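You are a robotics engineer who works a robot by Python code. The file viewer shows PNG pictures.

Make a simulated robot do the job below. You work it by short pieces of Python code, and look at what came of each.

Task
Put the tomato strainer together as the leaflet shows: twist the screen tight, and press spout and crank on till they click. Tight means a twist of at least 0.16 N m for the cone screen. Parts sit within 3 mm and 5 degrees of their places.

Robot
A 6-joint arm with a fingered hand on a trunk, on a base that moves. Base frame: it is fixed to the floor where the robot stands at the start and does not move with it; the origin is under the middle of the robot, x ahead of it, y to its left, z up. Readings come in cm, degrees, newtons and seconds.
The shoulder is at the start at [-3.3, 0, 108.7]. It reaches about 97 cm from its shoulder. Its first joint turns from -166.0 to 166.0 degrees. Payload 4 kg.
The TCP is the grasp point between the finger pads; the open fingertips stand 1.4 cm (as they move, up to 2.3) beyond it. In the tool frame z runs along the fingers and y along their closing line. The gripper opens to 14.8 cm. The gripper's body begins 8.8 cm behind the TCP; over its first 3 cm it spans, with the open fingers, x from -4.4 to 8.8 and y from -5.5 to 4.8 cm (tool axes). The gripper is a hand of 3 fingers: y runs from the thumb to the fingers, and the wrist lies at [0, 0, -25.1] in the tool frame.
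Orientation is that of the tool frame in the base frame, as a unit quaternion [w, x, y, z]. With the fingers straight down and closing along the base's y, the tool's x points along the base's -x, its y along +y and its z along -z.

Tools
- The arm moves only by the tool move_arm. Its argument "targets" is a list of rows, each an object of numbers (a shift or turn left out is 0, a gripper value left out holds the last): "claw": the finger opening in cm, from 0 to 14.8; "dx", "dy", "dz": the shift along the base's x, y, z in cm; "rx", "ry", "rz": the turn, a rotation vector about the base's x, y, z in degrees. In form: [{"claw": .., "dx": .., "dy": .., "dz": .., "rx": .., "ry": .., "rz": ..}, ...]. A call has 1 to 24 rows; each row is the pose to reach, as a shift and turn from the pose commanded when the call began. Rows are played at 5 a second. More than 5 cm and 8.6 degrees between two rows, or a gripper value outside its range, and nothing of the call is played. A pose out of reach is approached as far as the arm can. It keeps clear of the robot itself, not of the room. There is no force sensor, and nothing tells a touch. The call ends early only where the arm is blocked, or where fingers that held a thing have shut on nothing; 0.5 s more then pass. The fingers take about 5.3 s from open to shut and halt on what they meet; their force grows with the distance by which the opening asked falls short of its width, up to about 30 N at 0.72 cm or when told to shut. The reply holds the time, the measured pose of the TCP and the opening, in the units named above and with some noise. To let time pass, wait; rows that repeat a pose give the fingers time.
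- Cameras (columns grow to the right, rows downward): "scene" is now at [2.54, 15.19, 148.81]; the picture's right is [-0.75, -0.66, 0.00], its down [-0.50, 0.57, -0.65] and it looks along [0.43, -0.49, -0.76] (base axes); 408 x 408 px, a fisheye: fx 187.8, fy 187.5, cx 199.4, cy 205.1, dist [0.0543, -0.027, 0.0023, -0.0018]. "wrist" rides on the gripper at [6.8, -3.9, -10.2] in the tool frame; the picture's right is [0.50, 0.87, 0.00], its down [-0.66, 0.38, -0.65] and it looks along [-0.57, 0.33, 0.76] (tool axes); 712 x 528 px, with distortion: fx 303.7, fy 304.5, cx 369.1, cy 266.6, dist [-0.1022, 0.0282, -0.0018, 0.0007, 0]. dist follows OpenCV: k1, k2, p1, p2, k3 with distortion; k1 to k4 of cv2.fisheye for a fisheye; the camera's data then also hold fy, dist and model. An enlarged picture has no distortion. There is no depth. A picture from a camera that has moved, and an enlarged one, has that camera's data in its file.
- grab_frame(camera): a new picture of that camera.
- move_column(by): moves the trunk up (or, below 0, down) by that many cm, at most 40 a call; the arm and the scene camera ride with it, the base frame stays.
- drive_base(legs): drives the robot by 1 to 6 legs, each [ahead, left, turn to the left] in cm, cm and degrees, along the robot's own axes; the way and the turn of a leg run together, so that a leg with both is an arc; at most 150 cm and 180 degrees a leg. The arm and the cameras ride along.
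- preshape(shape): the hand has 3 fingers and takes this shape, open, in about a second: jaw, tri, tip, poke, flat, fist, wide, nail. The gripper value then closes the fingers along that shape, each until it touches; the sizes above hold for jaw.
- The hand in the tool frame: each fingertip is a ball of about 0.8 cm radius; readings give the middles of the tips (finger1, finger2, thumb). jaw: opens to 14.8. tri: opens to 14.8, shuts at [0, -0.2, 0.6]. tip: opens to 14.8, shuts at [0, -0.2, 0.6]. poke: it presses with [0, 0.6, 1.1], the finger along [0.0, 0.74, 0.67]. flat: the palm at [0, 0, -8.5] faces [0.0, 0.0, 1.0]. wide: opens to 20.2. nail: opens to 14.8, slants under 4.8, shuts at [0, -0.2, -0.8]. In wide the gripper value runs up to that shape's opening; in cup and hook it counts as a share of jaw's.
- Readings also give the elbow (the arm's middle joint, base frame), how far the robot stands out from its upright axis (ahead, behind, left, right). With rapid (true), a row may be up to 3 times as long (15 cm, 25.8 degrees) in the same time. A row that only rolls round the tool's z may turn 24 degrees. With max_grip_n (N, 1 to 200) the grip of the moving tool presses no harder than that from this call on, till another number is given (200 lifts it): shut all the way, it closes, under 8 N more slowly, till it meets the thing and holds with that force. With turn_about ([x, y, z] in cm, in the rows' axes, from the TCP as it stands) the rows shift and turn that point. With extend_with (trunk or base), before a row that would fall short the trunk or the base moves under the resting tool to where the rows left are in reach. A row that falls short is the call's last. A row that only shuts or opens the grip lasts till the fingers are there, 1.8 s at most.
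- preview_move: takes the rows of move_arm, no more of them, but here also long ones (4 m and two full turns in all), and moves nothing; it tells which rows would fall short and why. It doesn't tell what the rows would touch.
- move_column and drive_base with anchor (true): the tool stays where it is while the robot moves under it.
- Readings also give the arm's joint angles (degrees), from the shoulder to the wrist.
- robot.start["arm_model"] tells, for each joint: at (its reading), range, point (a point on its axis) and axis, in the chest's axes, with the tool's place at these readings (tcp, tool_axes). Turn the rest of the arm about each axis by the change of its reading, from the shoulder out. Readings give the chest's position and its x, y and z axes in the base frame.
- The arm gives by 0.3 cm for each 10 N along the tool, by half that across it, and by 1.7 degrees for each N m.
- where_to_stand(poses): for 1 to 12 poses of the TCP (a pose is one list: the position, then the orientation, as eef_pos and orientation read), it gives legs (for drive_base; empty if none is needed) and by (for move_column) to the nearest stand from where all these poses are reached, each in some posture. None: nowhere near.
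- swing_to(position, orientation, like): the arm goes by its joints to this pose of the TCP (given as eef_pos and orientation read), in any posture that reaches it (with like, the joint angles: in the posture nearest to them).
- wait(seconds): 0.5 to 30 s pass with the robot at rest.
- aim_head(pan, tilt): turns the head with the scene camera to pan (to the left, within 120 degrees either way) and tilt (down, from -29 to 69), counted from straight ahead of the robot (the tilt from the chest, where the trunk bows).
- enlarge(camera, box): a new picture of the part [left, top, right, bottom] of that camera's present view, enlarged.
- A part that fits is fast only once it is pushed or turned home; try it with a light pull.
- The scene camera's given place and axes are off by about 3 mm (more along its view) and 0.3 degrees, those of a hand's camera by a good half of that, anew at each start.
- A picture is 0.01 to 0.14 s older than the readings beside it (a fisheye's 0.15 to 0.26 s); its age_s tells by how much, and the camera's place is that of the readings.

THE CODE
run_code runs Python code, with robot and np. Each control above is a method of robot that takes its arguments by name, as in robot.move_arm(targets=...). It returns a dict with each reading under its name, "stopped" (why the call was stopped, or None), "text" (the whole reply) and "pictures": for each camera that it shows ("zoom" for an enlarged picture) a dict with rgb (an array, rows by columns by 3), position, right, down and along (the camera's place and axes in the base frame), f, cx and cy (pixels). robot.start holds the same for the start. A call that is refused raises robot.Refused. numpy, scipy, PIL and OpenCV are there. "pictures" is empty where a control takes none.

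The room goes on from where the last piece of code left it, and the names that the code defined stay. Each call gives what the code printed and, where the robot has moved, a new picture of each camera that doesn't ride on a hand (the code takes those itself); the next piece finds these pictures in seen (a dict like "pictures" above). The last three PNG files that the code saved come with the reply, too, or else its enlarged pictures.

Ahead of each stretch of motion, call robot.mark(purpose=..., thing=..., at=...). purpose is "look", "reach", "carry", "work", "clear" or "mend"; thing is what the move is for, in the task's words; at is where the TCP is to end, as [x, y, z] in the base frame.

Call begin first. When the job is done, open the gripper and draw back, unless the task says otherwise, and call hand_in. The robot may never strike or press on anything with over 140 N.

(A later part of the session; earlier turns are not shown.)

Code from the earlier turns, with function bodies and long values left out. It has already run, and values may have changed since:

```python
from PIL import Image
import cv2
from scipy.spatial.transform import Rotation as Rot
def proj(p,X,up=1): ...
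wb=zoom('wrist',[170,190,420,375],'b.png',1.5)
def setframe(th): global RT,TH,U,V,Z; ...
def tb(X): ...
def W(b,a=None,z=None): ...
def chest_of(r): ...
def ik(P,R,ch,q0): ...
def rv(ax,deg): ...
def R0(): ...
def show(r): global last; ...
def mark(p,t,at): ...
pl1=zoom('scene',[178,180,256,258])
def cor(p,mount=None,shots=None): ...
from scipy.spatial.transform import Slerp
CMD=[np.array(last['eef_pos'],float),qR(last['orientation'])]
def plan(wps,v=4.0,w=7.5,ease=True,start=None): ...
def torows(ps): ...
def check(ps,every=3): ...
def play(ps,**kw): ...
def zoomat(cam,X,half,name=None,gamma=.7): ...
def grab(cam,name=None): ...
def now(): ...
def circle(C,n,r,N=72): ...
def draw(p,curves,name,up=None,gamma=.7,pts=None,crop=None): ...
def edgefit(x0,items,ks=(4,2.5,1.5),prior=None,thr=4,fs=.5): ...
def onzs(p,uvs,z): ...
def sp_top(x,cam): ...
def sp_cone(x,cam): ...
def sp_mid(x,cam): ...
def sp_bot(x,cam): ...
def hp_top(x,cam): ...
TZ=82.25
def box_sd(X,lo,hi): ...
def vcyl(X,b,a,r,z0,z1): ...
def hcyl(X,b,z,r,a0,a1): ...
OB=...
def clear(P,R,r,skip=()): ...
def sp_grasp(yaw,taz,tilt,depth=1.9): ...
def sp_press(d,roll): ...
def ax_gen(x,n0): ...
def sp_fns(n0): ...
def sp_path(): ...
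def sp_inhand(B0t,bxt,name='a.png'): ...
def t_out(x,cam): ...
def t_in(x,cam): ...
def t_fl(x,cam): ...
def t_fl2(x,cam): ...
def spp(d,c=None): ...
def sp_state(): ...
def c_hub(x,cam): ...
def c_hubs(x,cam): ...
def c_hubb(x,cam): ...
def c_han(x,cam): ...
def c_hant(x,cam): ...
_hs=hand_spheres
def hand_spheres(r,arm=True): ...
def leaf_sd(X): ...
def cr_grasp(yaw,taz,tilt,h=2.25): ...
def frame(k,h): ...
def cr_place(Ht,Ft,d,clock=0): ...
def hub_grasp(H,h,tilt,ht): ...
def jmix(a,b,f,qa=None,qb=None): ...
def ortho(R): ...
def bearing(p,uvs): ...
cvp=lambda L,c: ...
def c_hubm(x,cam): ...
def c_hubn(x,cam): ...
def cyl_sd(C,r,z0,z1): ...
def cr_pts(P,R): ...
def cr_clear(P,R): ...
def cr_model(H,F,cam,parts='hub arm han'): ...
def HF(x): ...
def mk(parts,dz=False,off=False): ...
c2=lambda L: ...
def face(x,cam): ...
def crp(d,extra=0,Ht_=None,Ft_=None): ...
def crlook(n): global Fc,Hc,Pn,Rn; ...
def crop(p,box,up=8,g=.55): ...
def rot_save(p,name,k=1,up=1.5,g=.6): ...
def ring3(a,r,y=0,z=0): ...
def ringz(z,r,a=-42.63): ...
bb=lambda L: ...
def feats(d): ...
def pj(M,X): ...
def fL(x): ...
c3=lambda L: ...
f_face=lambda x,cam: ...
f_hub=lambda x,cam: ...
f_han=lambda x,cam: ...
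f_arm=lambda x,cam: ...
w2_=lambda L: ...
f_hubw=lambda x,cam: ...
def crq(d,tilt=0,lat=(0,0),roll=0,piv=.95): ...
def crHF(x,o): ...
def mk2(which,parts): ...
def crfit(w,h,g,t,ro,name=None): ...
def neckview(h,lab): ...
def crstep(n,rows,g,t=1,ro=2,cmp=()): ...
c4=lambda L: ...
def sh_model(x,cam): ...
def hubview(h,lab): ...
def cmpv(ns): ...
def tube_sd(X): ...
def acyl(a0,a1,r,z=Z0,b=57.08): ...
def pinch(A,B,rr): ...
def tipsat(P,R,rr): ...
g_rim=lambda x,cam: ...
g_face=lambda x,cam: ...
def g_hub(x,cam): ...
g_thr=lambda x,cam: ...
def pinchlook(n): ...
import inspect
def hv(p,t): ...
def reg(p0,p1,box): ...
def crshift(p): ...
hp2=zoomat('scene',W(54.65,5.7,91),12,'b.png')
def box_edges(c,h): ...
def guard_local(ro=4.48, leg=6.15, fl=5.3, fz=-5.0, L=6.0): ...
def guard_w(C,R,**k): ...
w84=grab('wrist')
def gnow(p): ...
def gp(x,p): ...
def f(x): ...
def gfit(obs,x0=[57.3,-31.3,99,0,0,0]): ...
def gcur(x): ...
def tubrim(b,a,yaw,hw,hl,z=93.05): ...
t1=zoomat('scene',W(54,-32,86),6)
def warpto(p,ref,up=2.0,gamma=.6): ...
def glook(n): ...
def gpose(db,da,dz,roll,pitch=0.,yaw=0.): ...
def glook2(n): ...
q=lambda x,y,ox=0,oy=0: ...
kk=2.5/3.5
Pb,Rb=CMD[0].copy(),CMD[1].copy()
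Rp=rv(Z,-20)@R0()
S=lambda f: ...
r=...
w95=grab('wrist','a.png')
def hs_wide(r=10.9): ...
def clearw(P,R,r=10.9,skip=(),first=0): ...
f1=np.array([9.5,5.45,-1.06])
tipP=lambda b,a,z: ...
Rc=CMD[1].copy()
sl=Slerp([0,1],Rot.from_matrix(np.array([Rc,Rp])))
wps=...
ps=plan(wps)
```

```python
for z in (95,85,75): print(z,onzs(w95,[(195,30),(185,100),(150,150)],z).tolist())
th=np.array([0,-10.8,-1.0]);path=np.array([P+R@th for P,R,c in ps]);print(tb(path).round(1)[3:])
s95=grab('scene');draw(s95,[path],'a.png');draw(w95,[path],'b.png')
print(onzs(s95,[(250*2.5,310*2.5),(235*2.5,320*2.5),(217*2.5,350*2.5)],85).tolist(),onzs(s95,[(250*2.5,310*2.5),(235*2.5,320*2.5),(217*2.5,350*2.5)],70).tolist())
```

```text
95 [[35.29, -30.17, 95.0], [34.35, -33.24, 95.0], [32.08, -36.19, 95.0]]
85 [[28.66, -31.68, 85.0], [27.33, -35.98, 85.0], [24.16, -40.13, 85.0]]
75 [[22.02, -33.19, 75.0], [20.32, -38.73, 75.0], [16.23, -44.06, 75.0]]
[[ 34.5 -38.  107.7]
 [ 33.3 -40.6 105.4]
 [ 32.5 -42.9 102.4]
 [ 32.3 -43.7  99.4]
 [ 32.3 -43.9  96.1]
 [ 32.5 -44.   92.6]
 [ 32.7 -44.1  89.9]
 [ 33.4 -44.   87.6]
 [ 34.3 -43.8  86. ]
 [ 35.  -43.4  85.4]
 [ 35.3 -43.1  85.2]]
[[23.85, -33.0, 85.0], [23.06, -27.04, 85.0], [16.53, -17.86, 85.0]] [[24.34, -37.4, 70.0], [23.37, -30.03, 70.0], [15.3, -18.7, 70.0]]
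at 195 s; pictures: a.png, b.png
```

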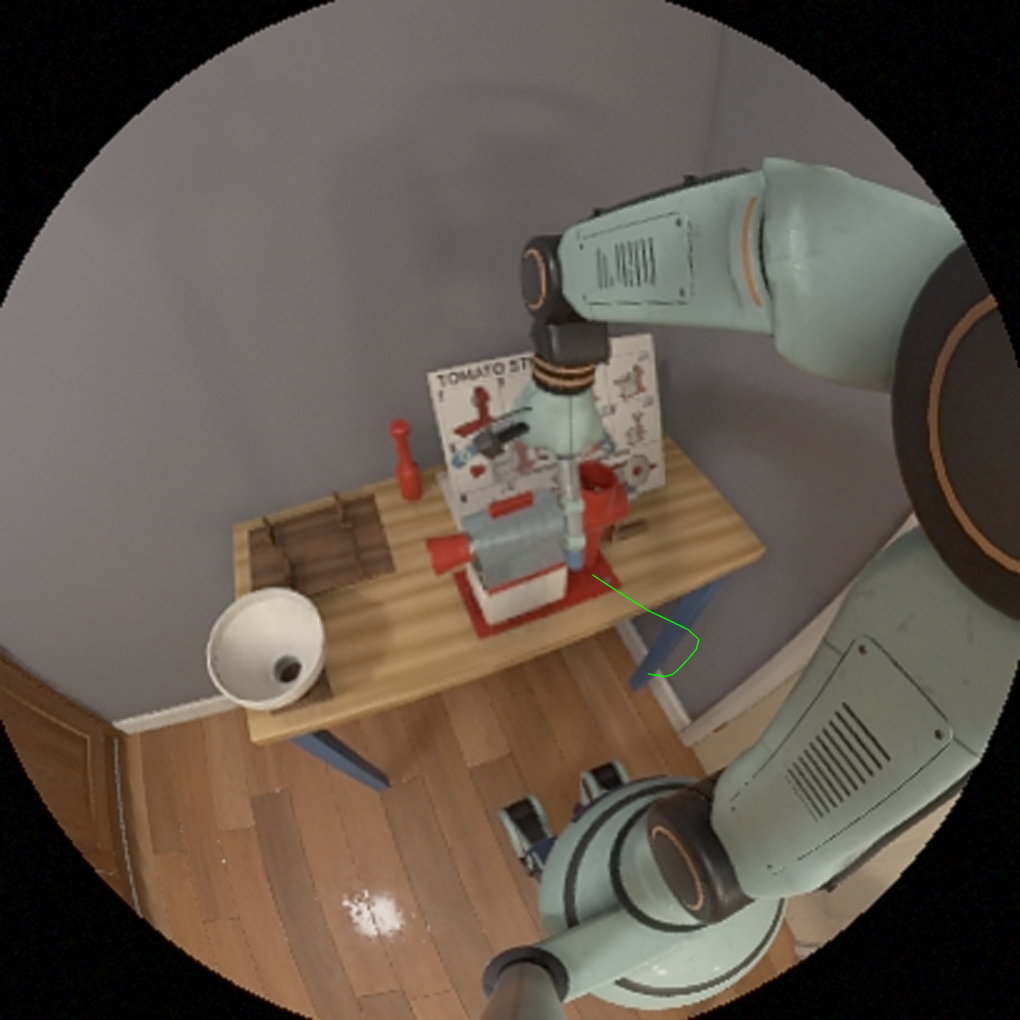

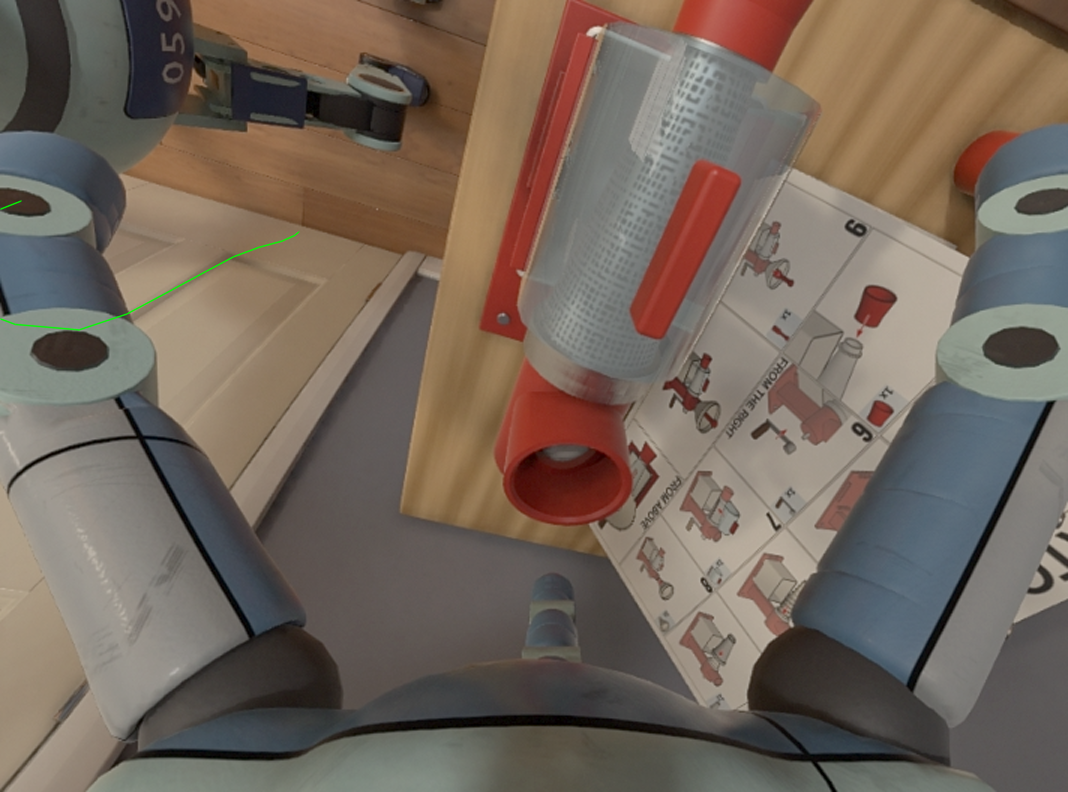

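```python
ps2=[(tipP(53.8,a,85.3),Rp,None) for a in (-39.25,-38.9,-38.62,-38.4)]
mark('mend','tub',ps2[-1][0]);r=play(ps+ps2,max_grip_n=20)
Pn,Rn=now();print(tb(Pn+Rn@np.array(last['fingertips'][0])).round(2))
g96=zoomat('scene',W(55,-32,92),6);draw(g96,[],'a.png',up=3,gamma=.6);w96=grab('wrist','b.png')
```

```text
t 198.9 stopped None tcp(b,a,z) [ 45.56 -45.54  84.37] rot [ -0.3   0.1 -19.8] w 20.2 q [22.8, 17.3, 0.0, 134.9, 10.0, 19.5, -12.7]
  tips [[9.48, 5.46, -1.15], [-9.54, 5.51, -1.19], [0.03, -10.87, -1.32]] base [5.7, -35.88, -19.0] chest [0.03, -33.5, 109.15]
  err [ 0.13 -0.07  0.13] [-0.32  0.17  0.2 ]
  cam-tcp [ 45.6  -45.59  84.34] err [ 0.17 -0.13  0.1 ] [-0.22  0.03  0.3 ]
[ 53.94 -38.5   85.46]
at 199 s; pictures: scene, a.png, b.png
```

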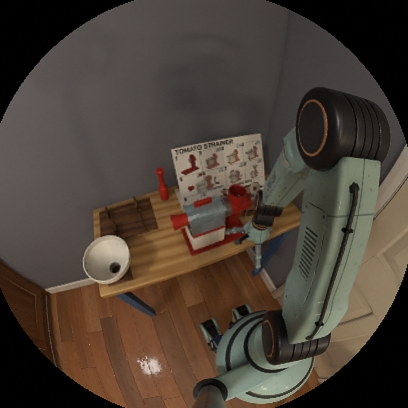

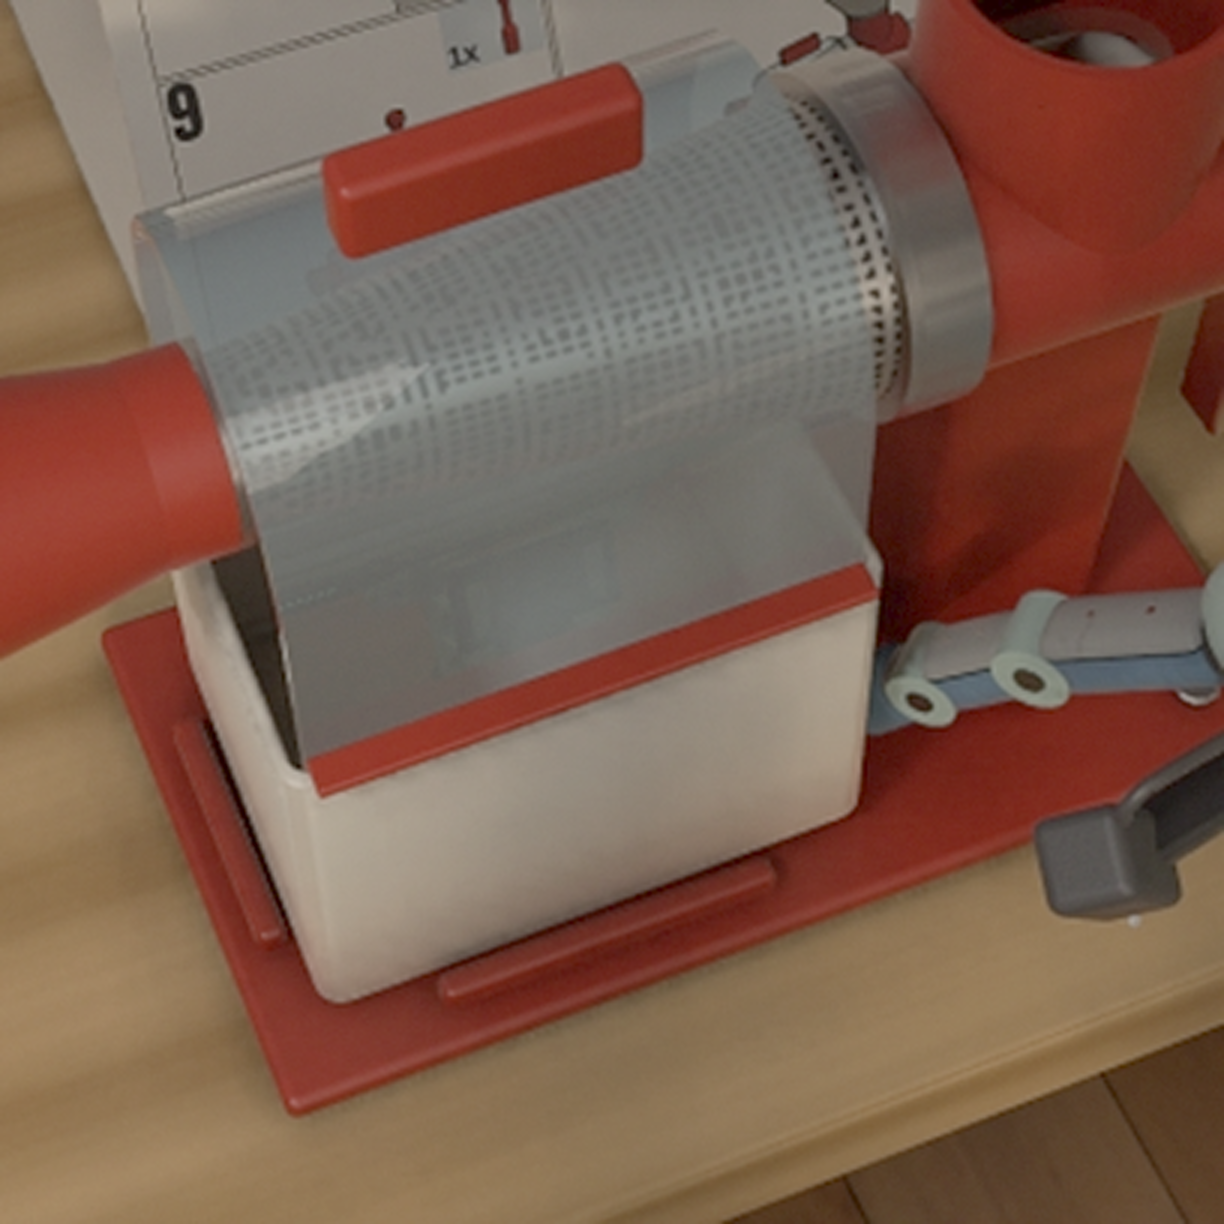

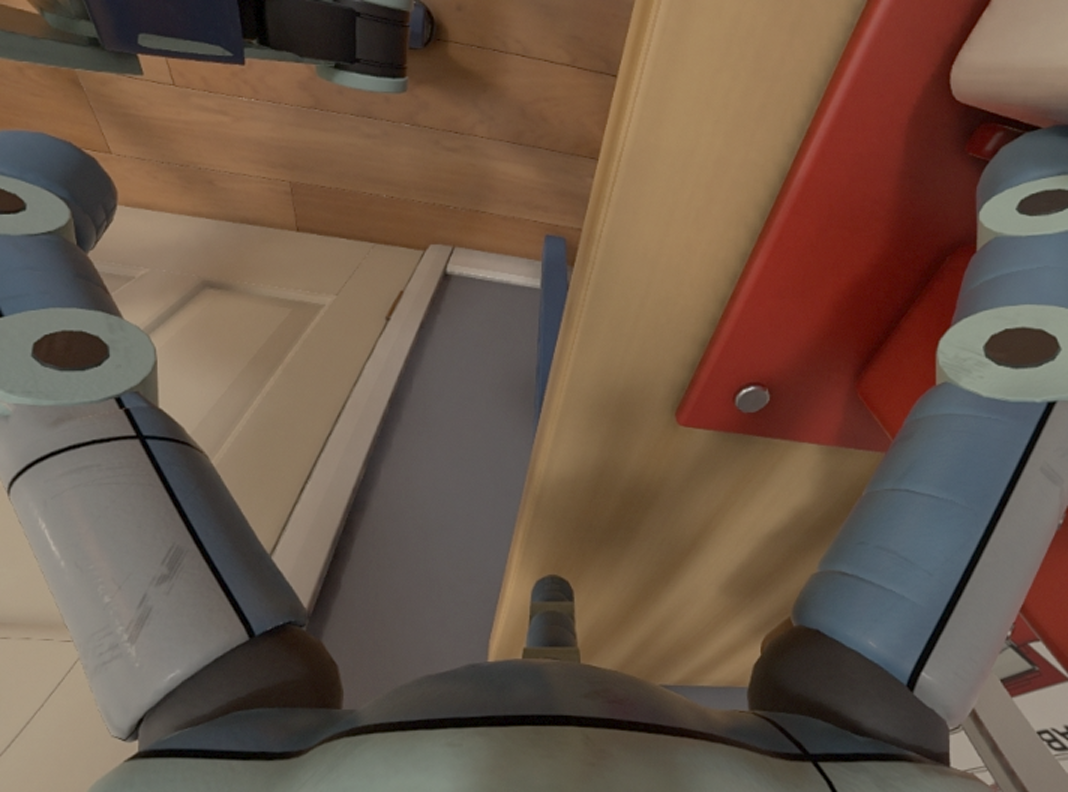

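```python
w96z=zoomat('wrist',W(53.5,-38,83.6),3)
ps=[(tipP(53.8,-38.47,85.0),Rp,None),(tipP(53.8,-38.56,84.72),Rp,None),(tipP(53.75,-38.9,84.68),Rp,None),(tipP(53.4,-39.9,85.1),Rp,None),(tipP(52.6,-40.6,86.2),Rp,None)]
mark('mend','tub',ps[-1][0]);r=play(ps)
g97=zoomat('scene',W(55,-32,92),6);draw(g97,[],'a.png',up=3,gamma=.6);w97z=zoomat('wrist',W(53.5,-38,83.6),3)
Image.fromarray(np.hstack([draw(w96z,[],None,up=1.2,gamma=.5),draw(w97z,[],None,up=1.2,gamma=.5)])).save('b.png')
```

```text
t 200.3 stopped None tcp(b,a,z) [ 44.25 -47.65  85.15] rot [ -0.2  -0.1 -19.7] w 20.2 q [27.1, 16.1, 0.0, 135.1, 11.4, 20.8, -18.3]
  tips [[9.63, 5.5, -1.23], [-9.54, 5.51, -1.19], [0.03, -10.87, -1.32]] base [5.7, -35.88, -19.0] chest [0.02, -33.48, 109.15]
  err [0.02 0.01 0.01] [-0.24 -0.08  0.35]
at 200 s; pictures: scene, a.png, b.png
```

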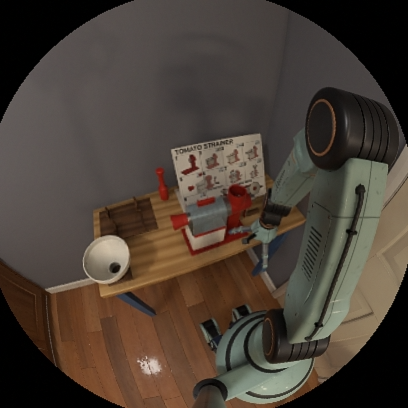

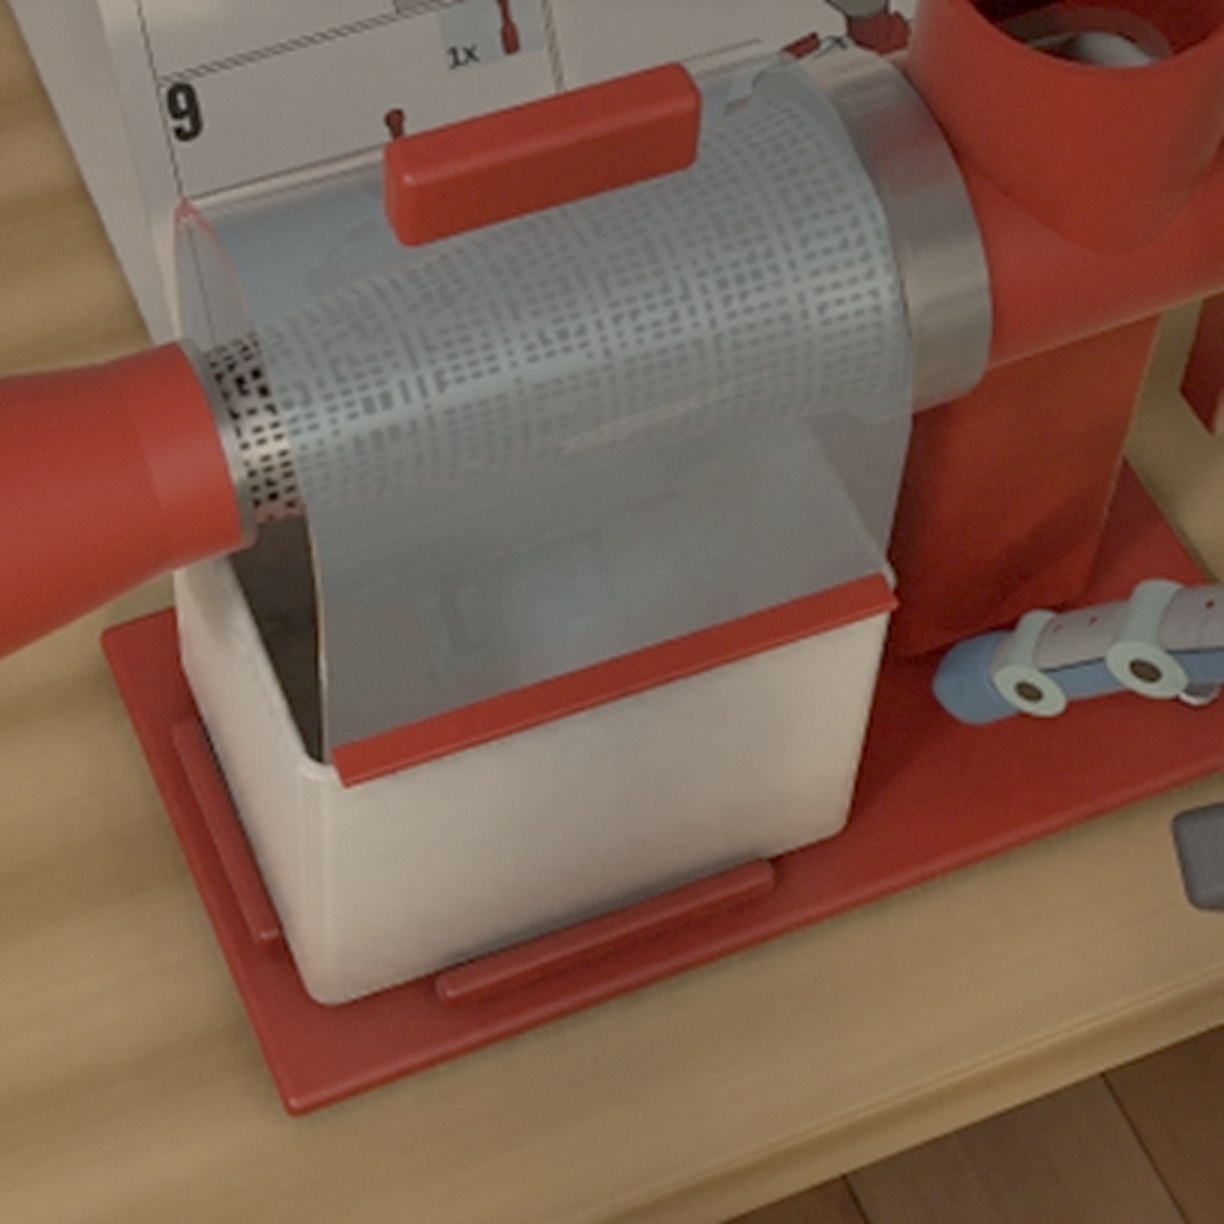

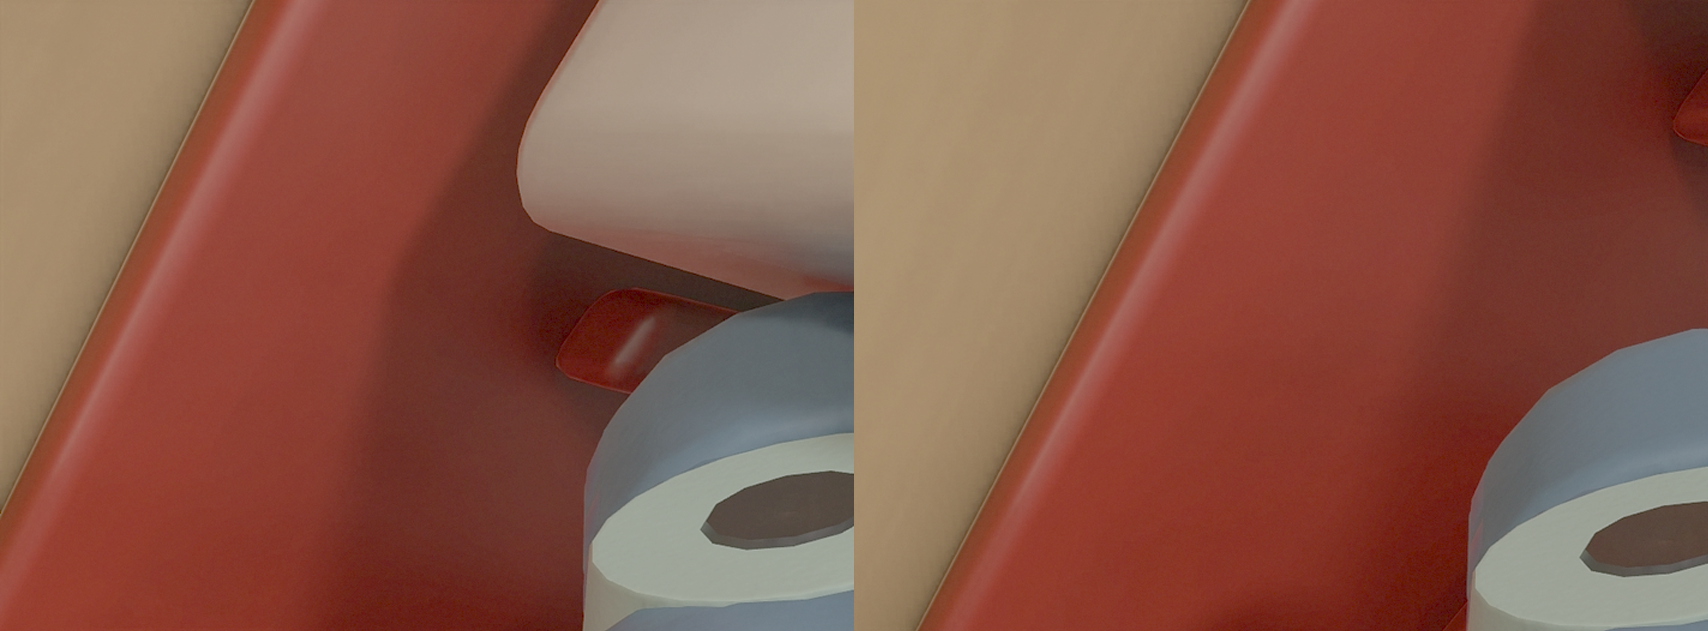

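```python
t2=zoomat('scene',W(54,-32,86),6)
def rrect(b,a,yaw,hw,hl,rc,z,n=8):
    P=[]
    for (sb,sa),t0 in(((1,1),0),((-1,1),90),((-1,-1),180),((1,-1),270)):
        t=np.radians(np.linspace(t0,t0+90,n));P.append(np.c_[sb*(hw-rc)+rc*np.cos(t),sa*(hl-rc)+rc*np.sin(t)])
    P=np.concatenate(P+[P[0][:1]]);return W(b,a,z)+(P[:,:1]*V+P[:,1:]*U)@rv(Z,yaw).T
def regshift(p,ref,box,up=3):
    A=warpto(ref,ref,up).astype(np.float32);B=warpto(p,ref,up).astype(np.float32);l,t,r_,b_=box;m=25
    res=cv2.matchTemplate(B[t-m:b_+m,l-m:r_+m],A[t:b_,l:r_],cv2.TM_CCOEFF_NORMED);y,x=np.unravel_index(res.argmax(),res.shape);return x-m,y-m
s1=regshift(pl1,t2,(250,840,520,950));s2=regshift(pl1,t2,(700,690,860,790));print(s1,s2)
A=warpto(t2,t2,3,.55);B=np.roll(warpto(pl1,t2,3,.55),(-s1[1],-s1[0]),(0,1))
Image.fromarray(((A.astype(float)*.45+B*.55)).astype(np.uint8)[150:1000,50:1100]).resize((1575,1275)).save('a.png')
draw(t2,[],'b.png',up=4.5,gamma=.55,crop=(75,225,1650,1500))
```

```text
(np.int64(-1), np.int64(1)) (np.int64(-3), np.int64(2))
at 200 s; pictures: a.png, b.png
```

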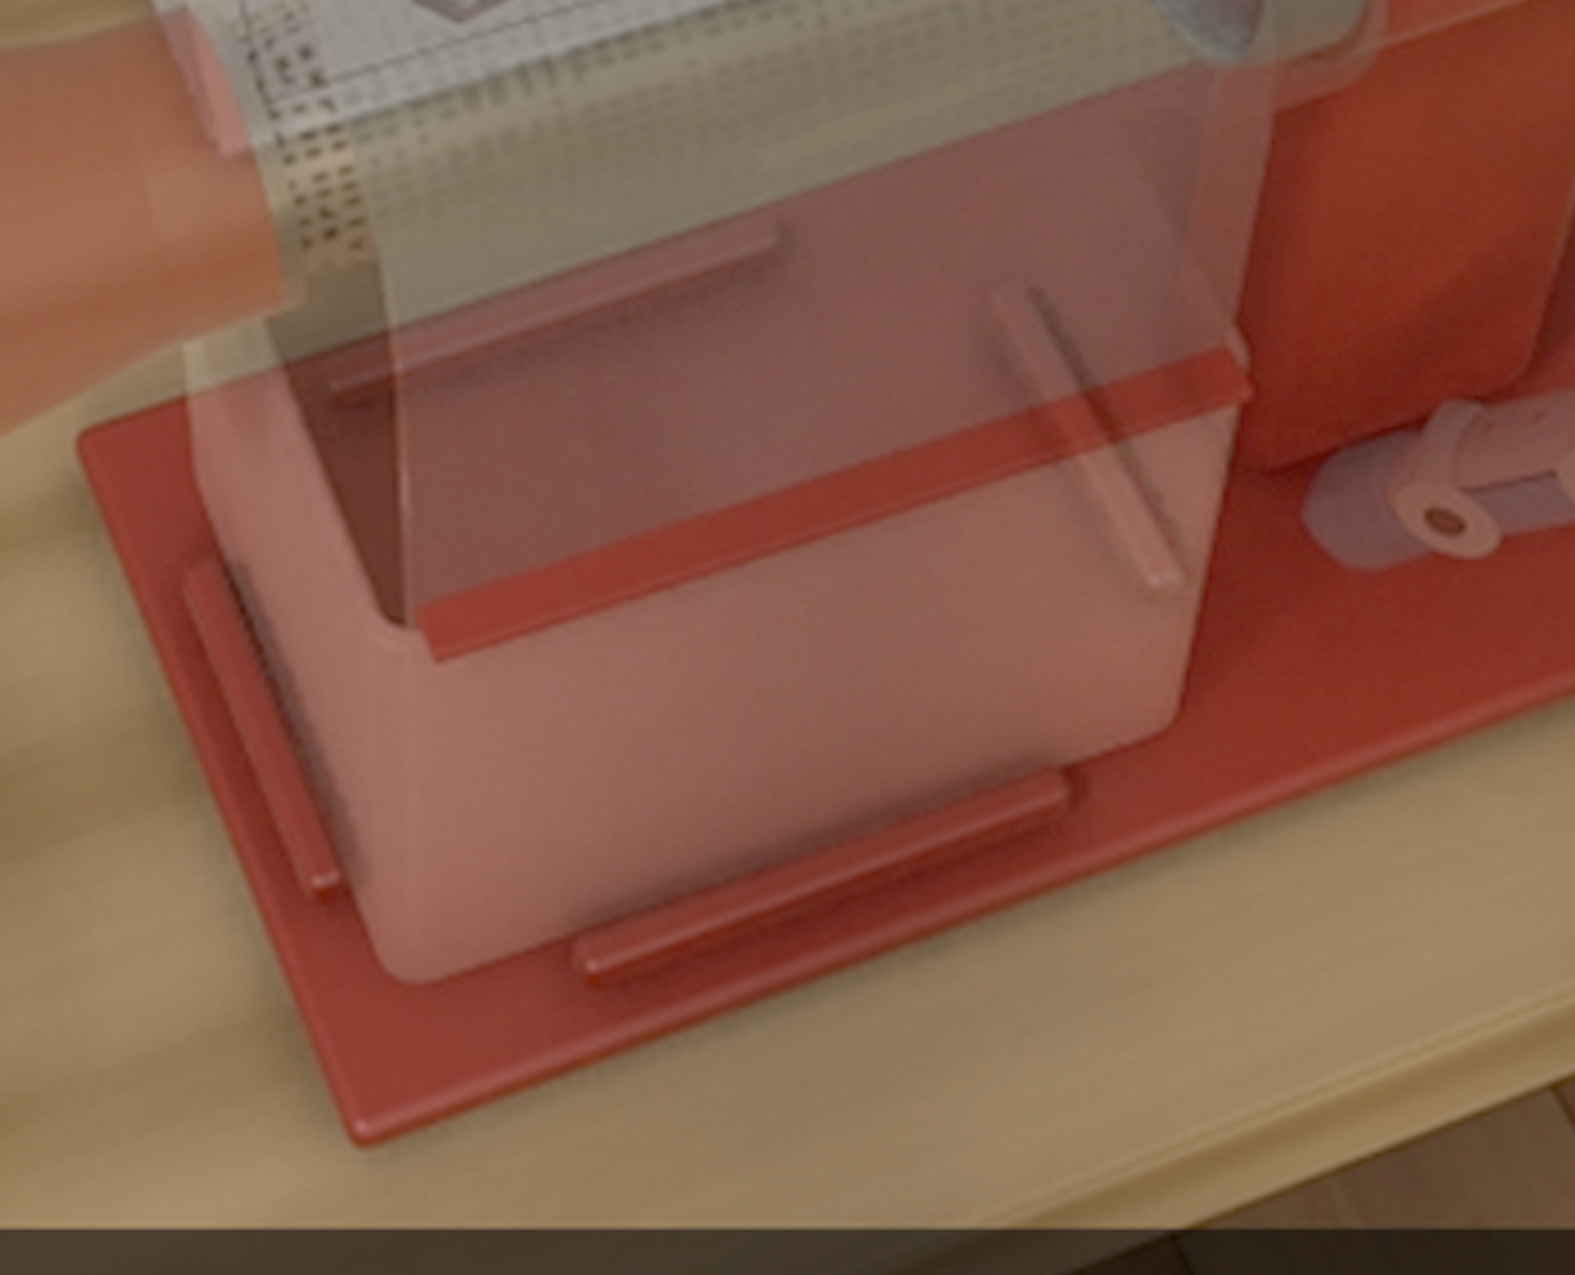

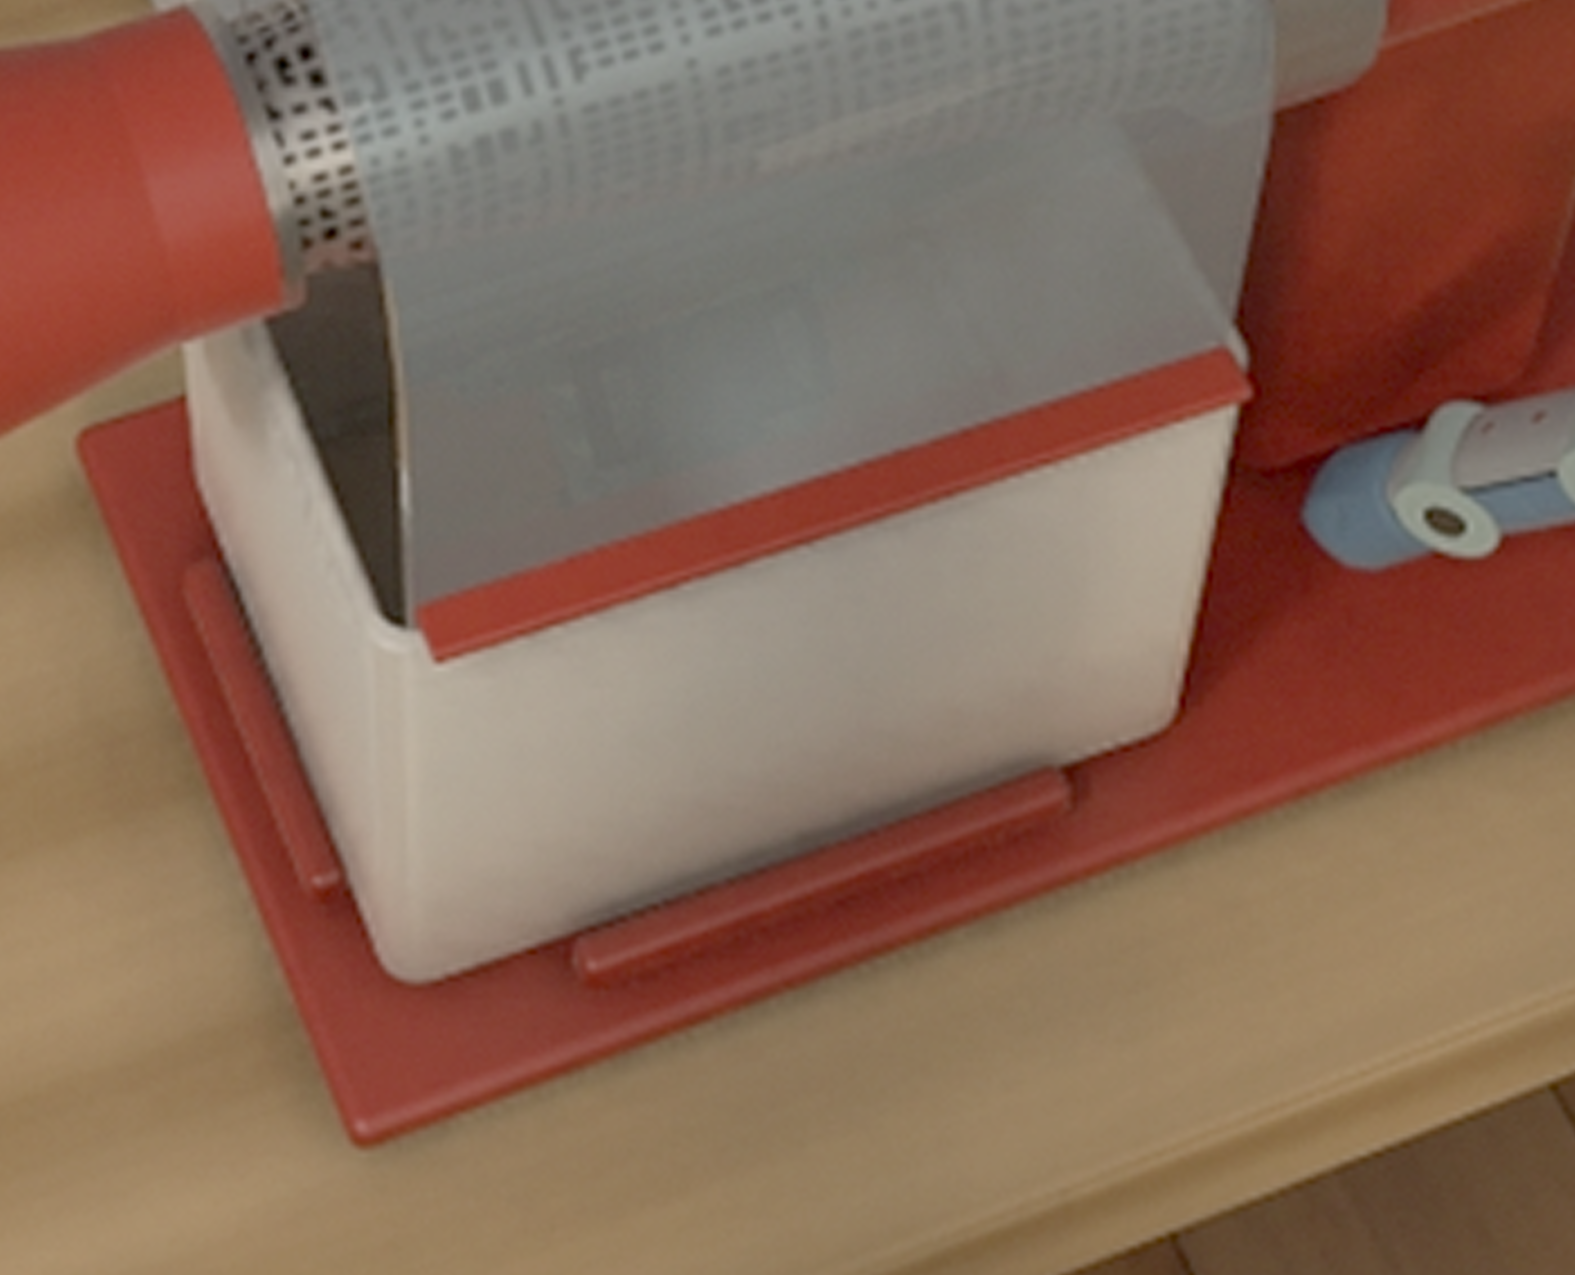

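```python
qq=lambda x,y:((x+75+.5)*2.5/4.5-.5,(y+225+.5)*2.5/4.5-.5)
ZP=83.05
def vis_hull(Pw,p):
    uv=proj(cor(p),Pw);h=cv2.convexHull(uv.astype(np.float32),returnPoints=False)[:,0];return Pw[np.r_[h,h[0]]]
def dens(c,step=.3):
    out=[]
    for a,b in zip(c[:-1],c[1:]):
        n=max(int(np.linalg.norm(b-a)/step),1);out+=[a+(b-a)*t for t in np.arange(n)/n]
    return np.array(out)
def tubsil(x,cam,p=t2): return [dens(vis_hull(np.r_[rrect(x[0],x[1],x[2],x[3],x[4],x[5],ZP),rrect(x[0],x[1],x[2],x[3],x[4],x[5],ZP+10)],p))]
def m(u,v):
    X=u*4.5/2.5-75;Y=v*4.5/2.5-225
    return ((X<230)&(Y>350)&(Y<550))|((X>345)&(X<570)&(Y>890))|((X>1075)&(Y>420))
xt,E=edgefit([57.4,-31.0,0,5,6.5,.55],[(t2,tubsil,m)],ks=(4,2.5,1.5),prior=[5,5,5,.03,.1,.1])
print('rib highlights',onzs(t2,[qq(320,880),qq(1157,578),qq(593,963),qq(337,387)],ZP+.55).tolist())
def rbox(c,h,r=.13):
    d=np.array([[np.cos(e)*np.cos(t),np.cos(e)*np.sin(t),np.sin(e)] for e in np.radians([-90,-45,0,45,90]) for t in np.radians(np.arange(0,360,45))])
    return W(np.array([np.array(c)+np.array([i,j,l])*(np.array(h)-r)+r*dd for i in(-1,1) for j in(-1,1) for l in(-1,1) for dd in d]))
def ribs(x,cam,p=pl1):
    b,a,db,da,w,h,lb,la=x
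    return [dens(vis_hull(rbox(c,hh),p),.15) for c,hh in [((b,a+da,ZP+h/2),(lb,w,h/2)),((b,a-da,ZP+h/2),(lb,w,h/2)),((b-db,a,ZP+h/2),(w,la,h/2)),((b+db,a,ZP+h/2),(w,la,h/2))]]
xr0=[57.42,-31.22,5.5,7.0,.3,.6,3.0,3.95]
draw(pl1,ribs(xr0,None),'a.png',up=6,gamma=.5,crop=(150,1200,1500,2250))
draw(t2,tubsil(xt,None)+ribs(xr0,None,t2)+[rrect(xt[0],xt[1],xt[2],xt[3]-.28,xt[4]-.28,.3,ZP+10)],'b.png',up=4.5,gamma=.55,crop=(75,225,1650,1500),pts=E[0])
print('flange',onzs(t2,[qq(440,655),qq(1252,392),qq(416,608),qq(1227,347)],ZP+10.27).tolist())
```

```text
fit [ 57.561 -31.173  -1.723   5.012   6.551   0.635] [(71, 0.03)]
rib highlights [[54.62, -24.05, 83.6], [54.54, -38.03, 83.6], [51.82, -27.32, 83.6], [62.74, -27.38, 83.6]]
flange [[52.18, -25.2, 93.32], [51.79, -37.04, 93.32], [52.97, -25.17, 93.32], [52.58, -37.06, 93.32]]
at 200 s; pictures: a.png, b.png
```

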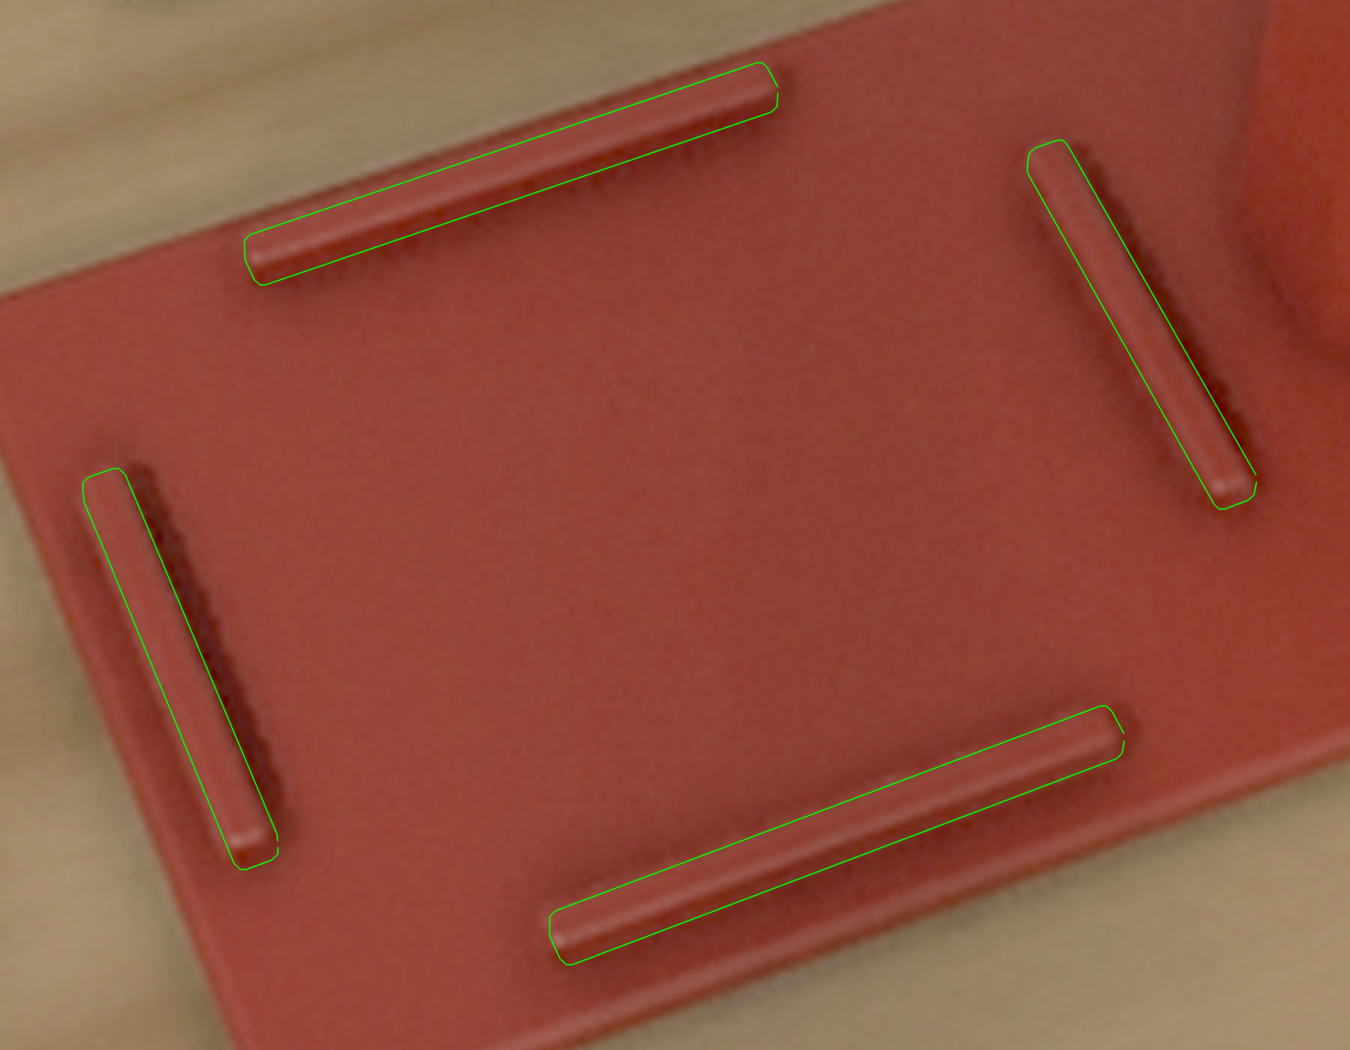

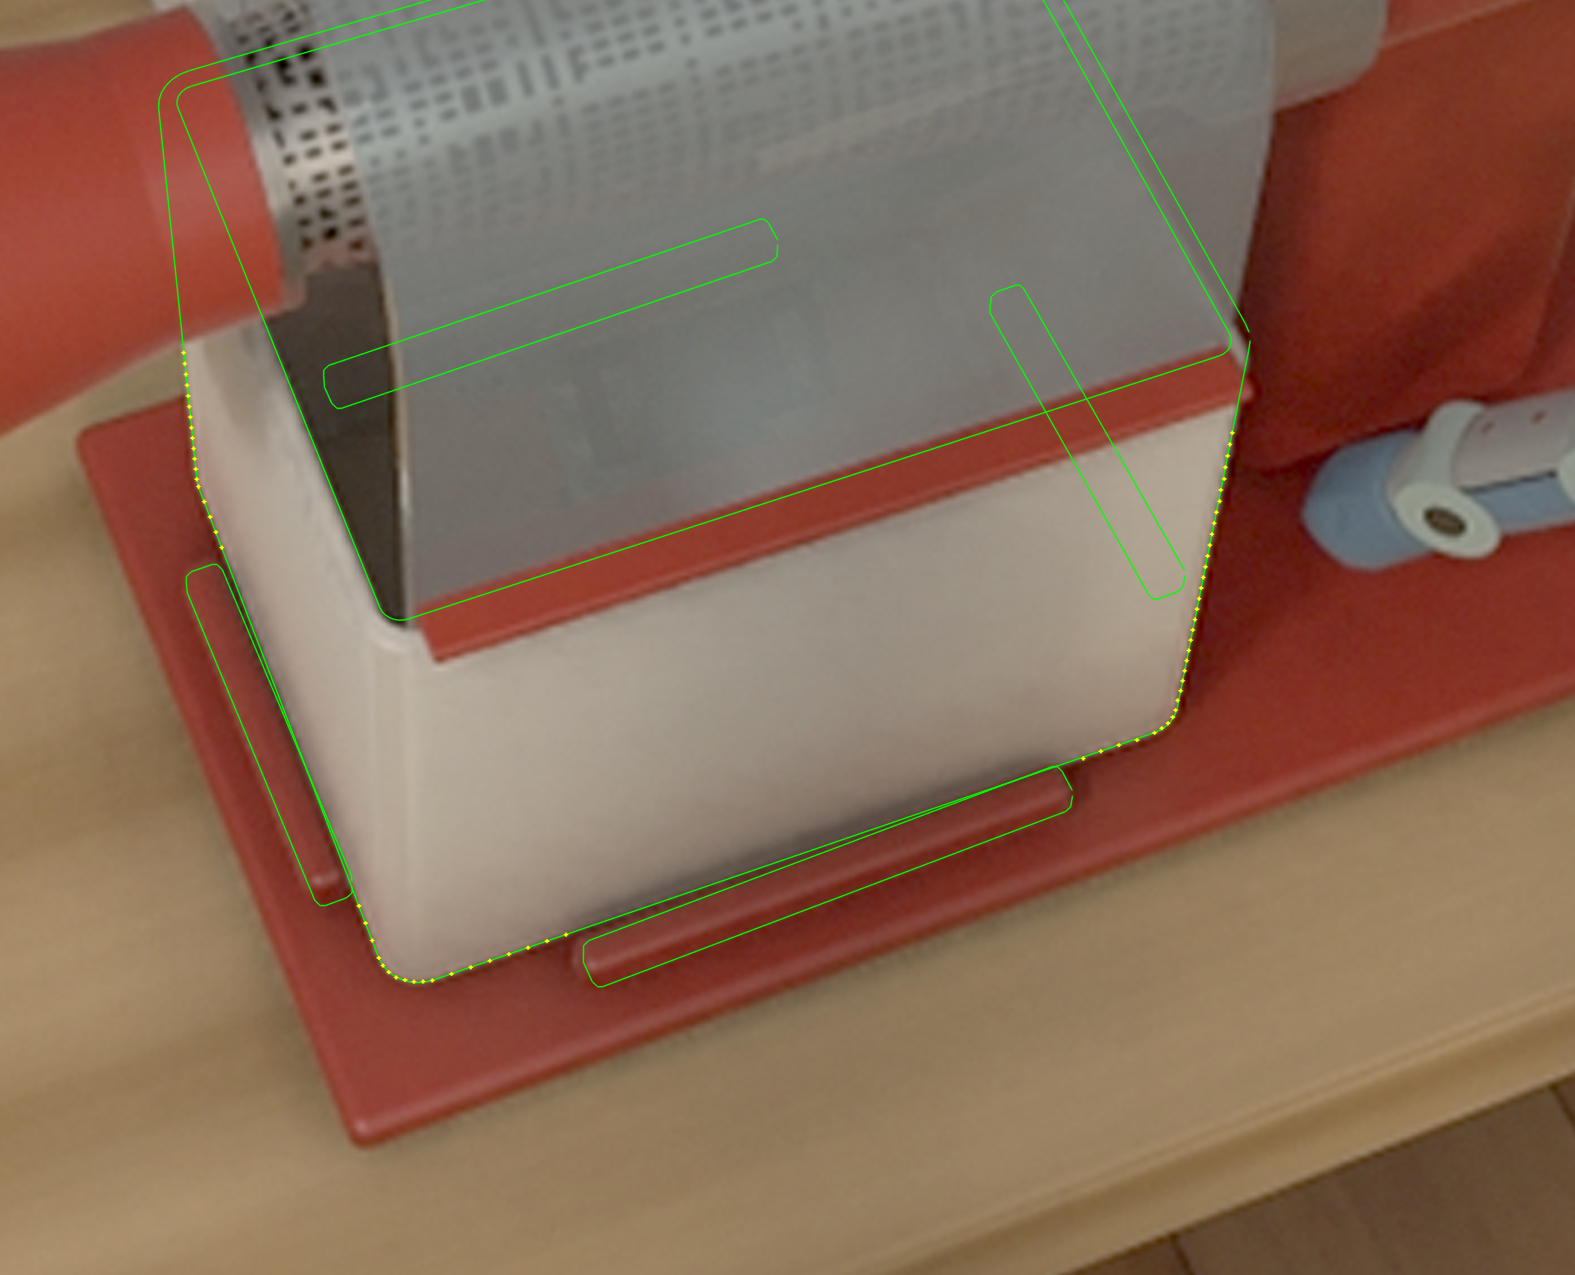

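```python
def hop_curves(C,n=Z,full=True):
    out=[circle(C,n,8.55),circle(C,n,8.25),circle(C-2*n,n,8.55)]
    if full: out+=[circle(C-8.5*n,n,2.3),circle(C-12.3*n,n,2.3)]
    return out
Ch0=W(54.65,5.7,95.05)
draw(hp2,hop_curves(Ch0),'a.png');draw(wb,hop_curves(Ch0),'b.png',up=3,crop=(1200,550,2050,1400));draw(w84,hop_curves(Ch0),'c.png')
```

```text
at 200 s; pictures: a.png, b.png, c.png
```

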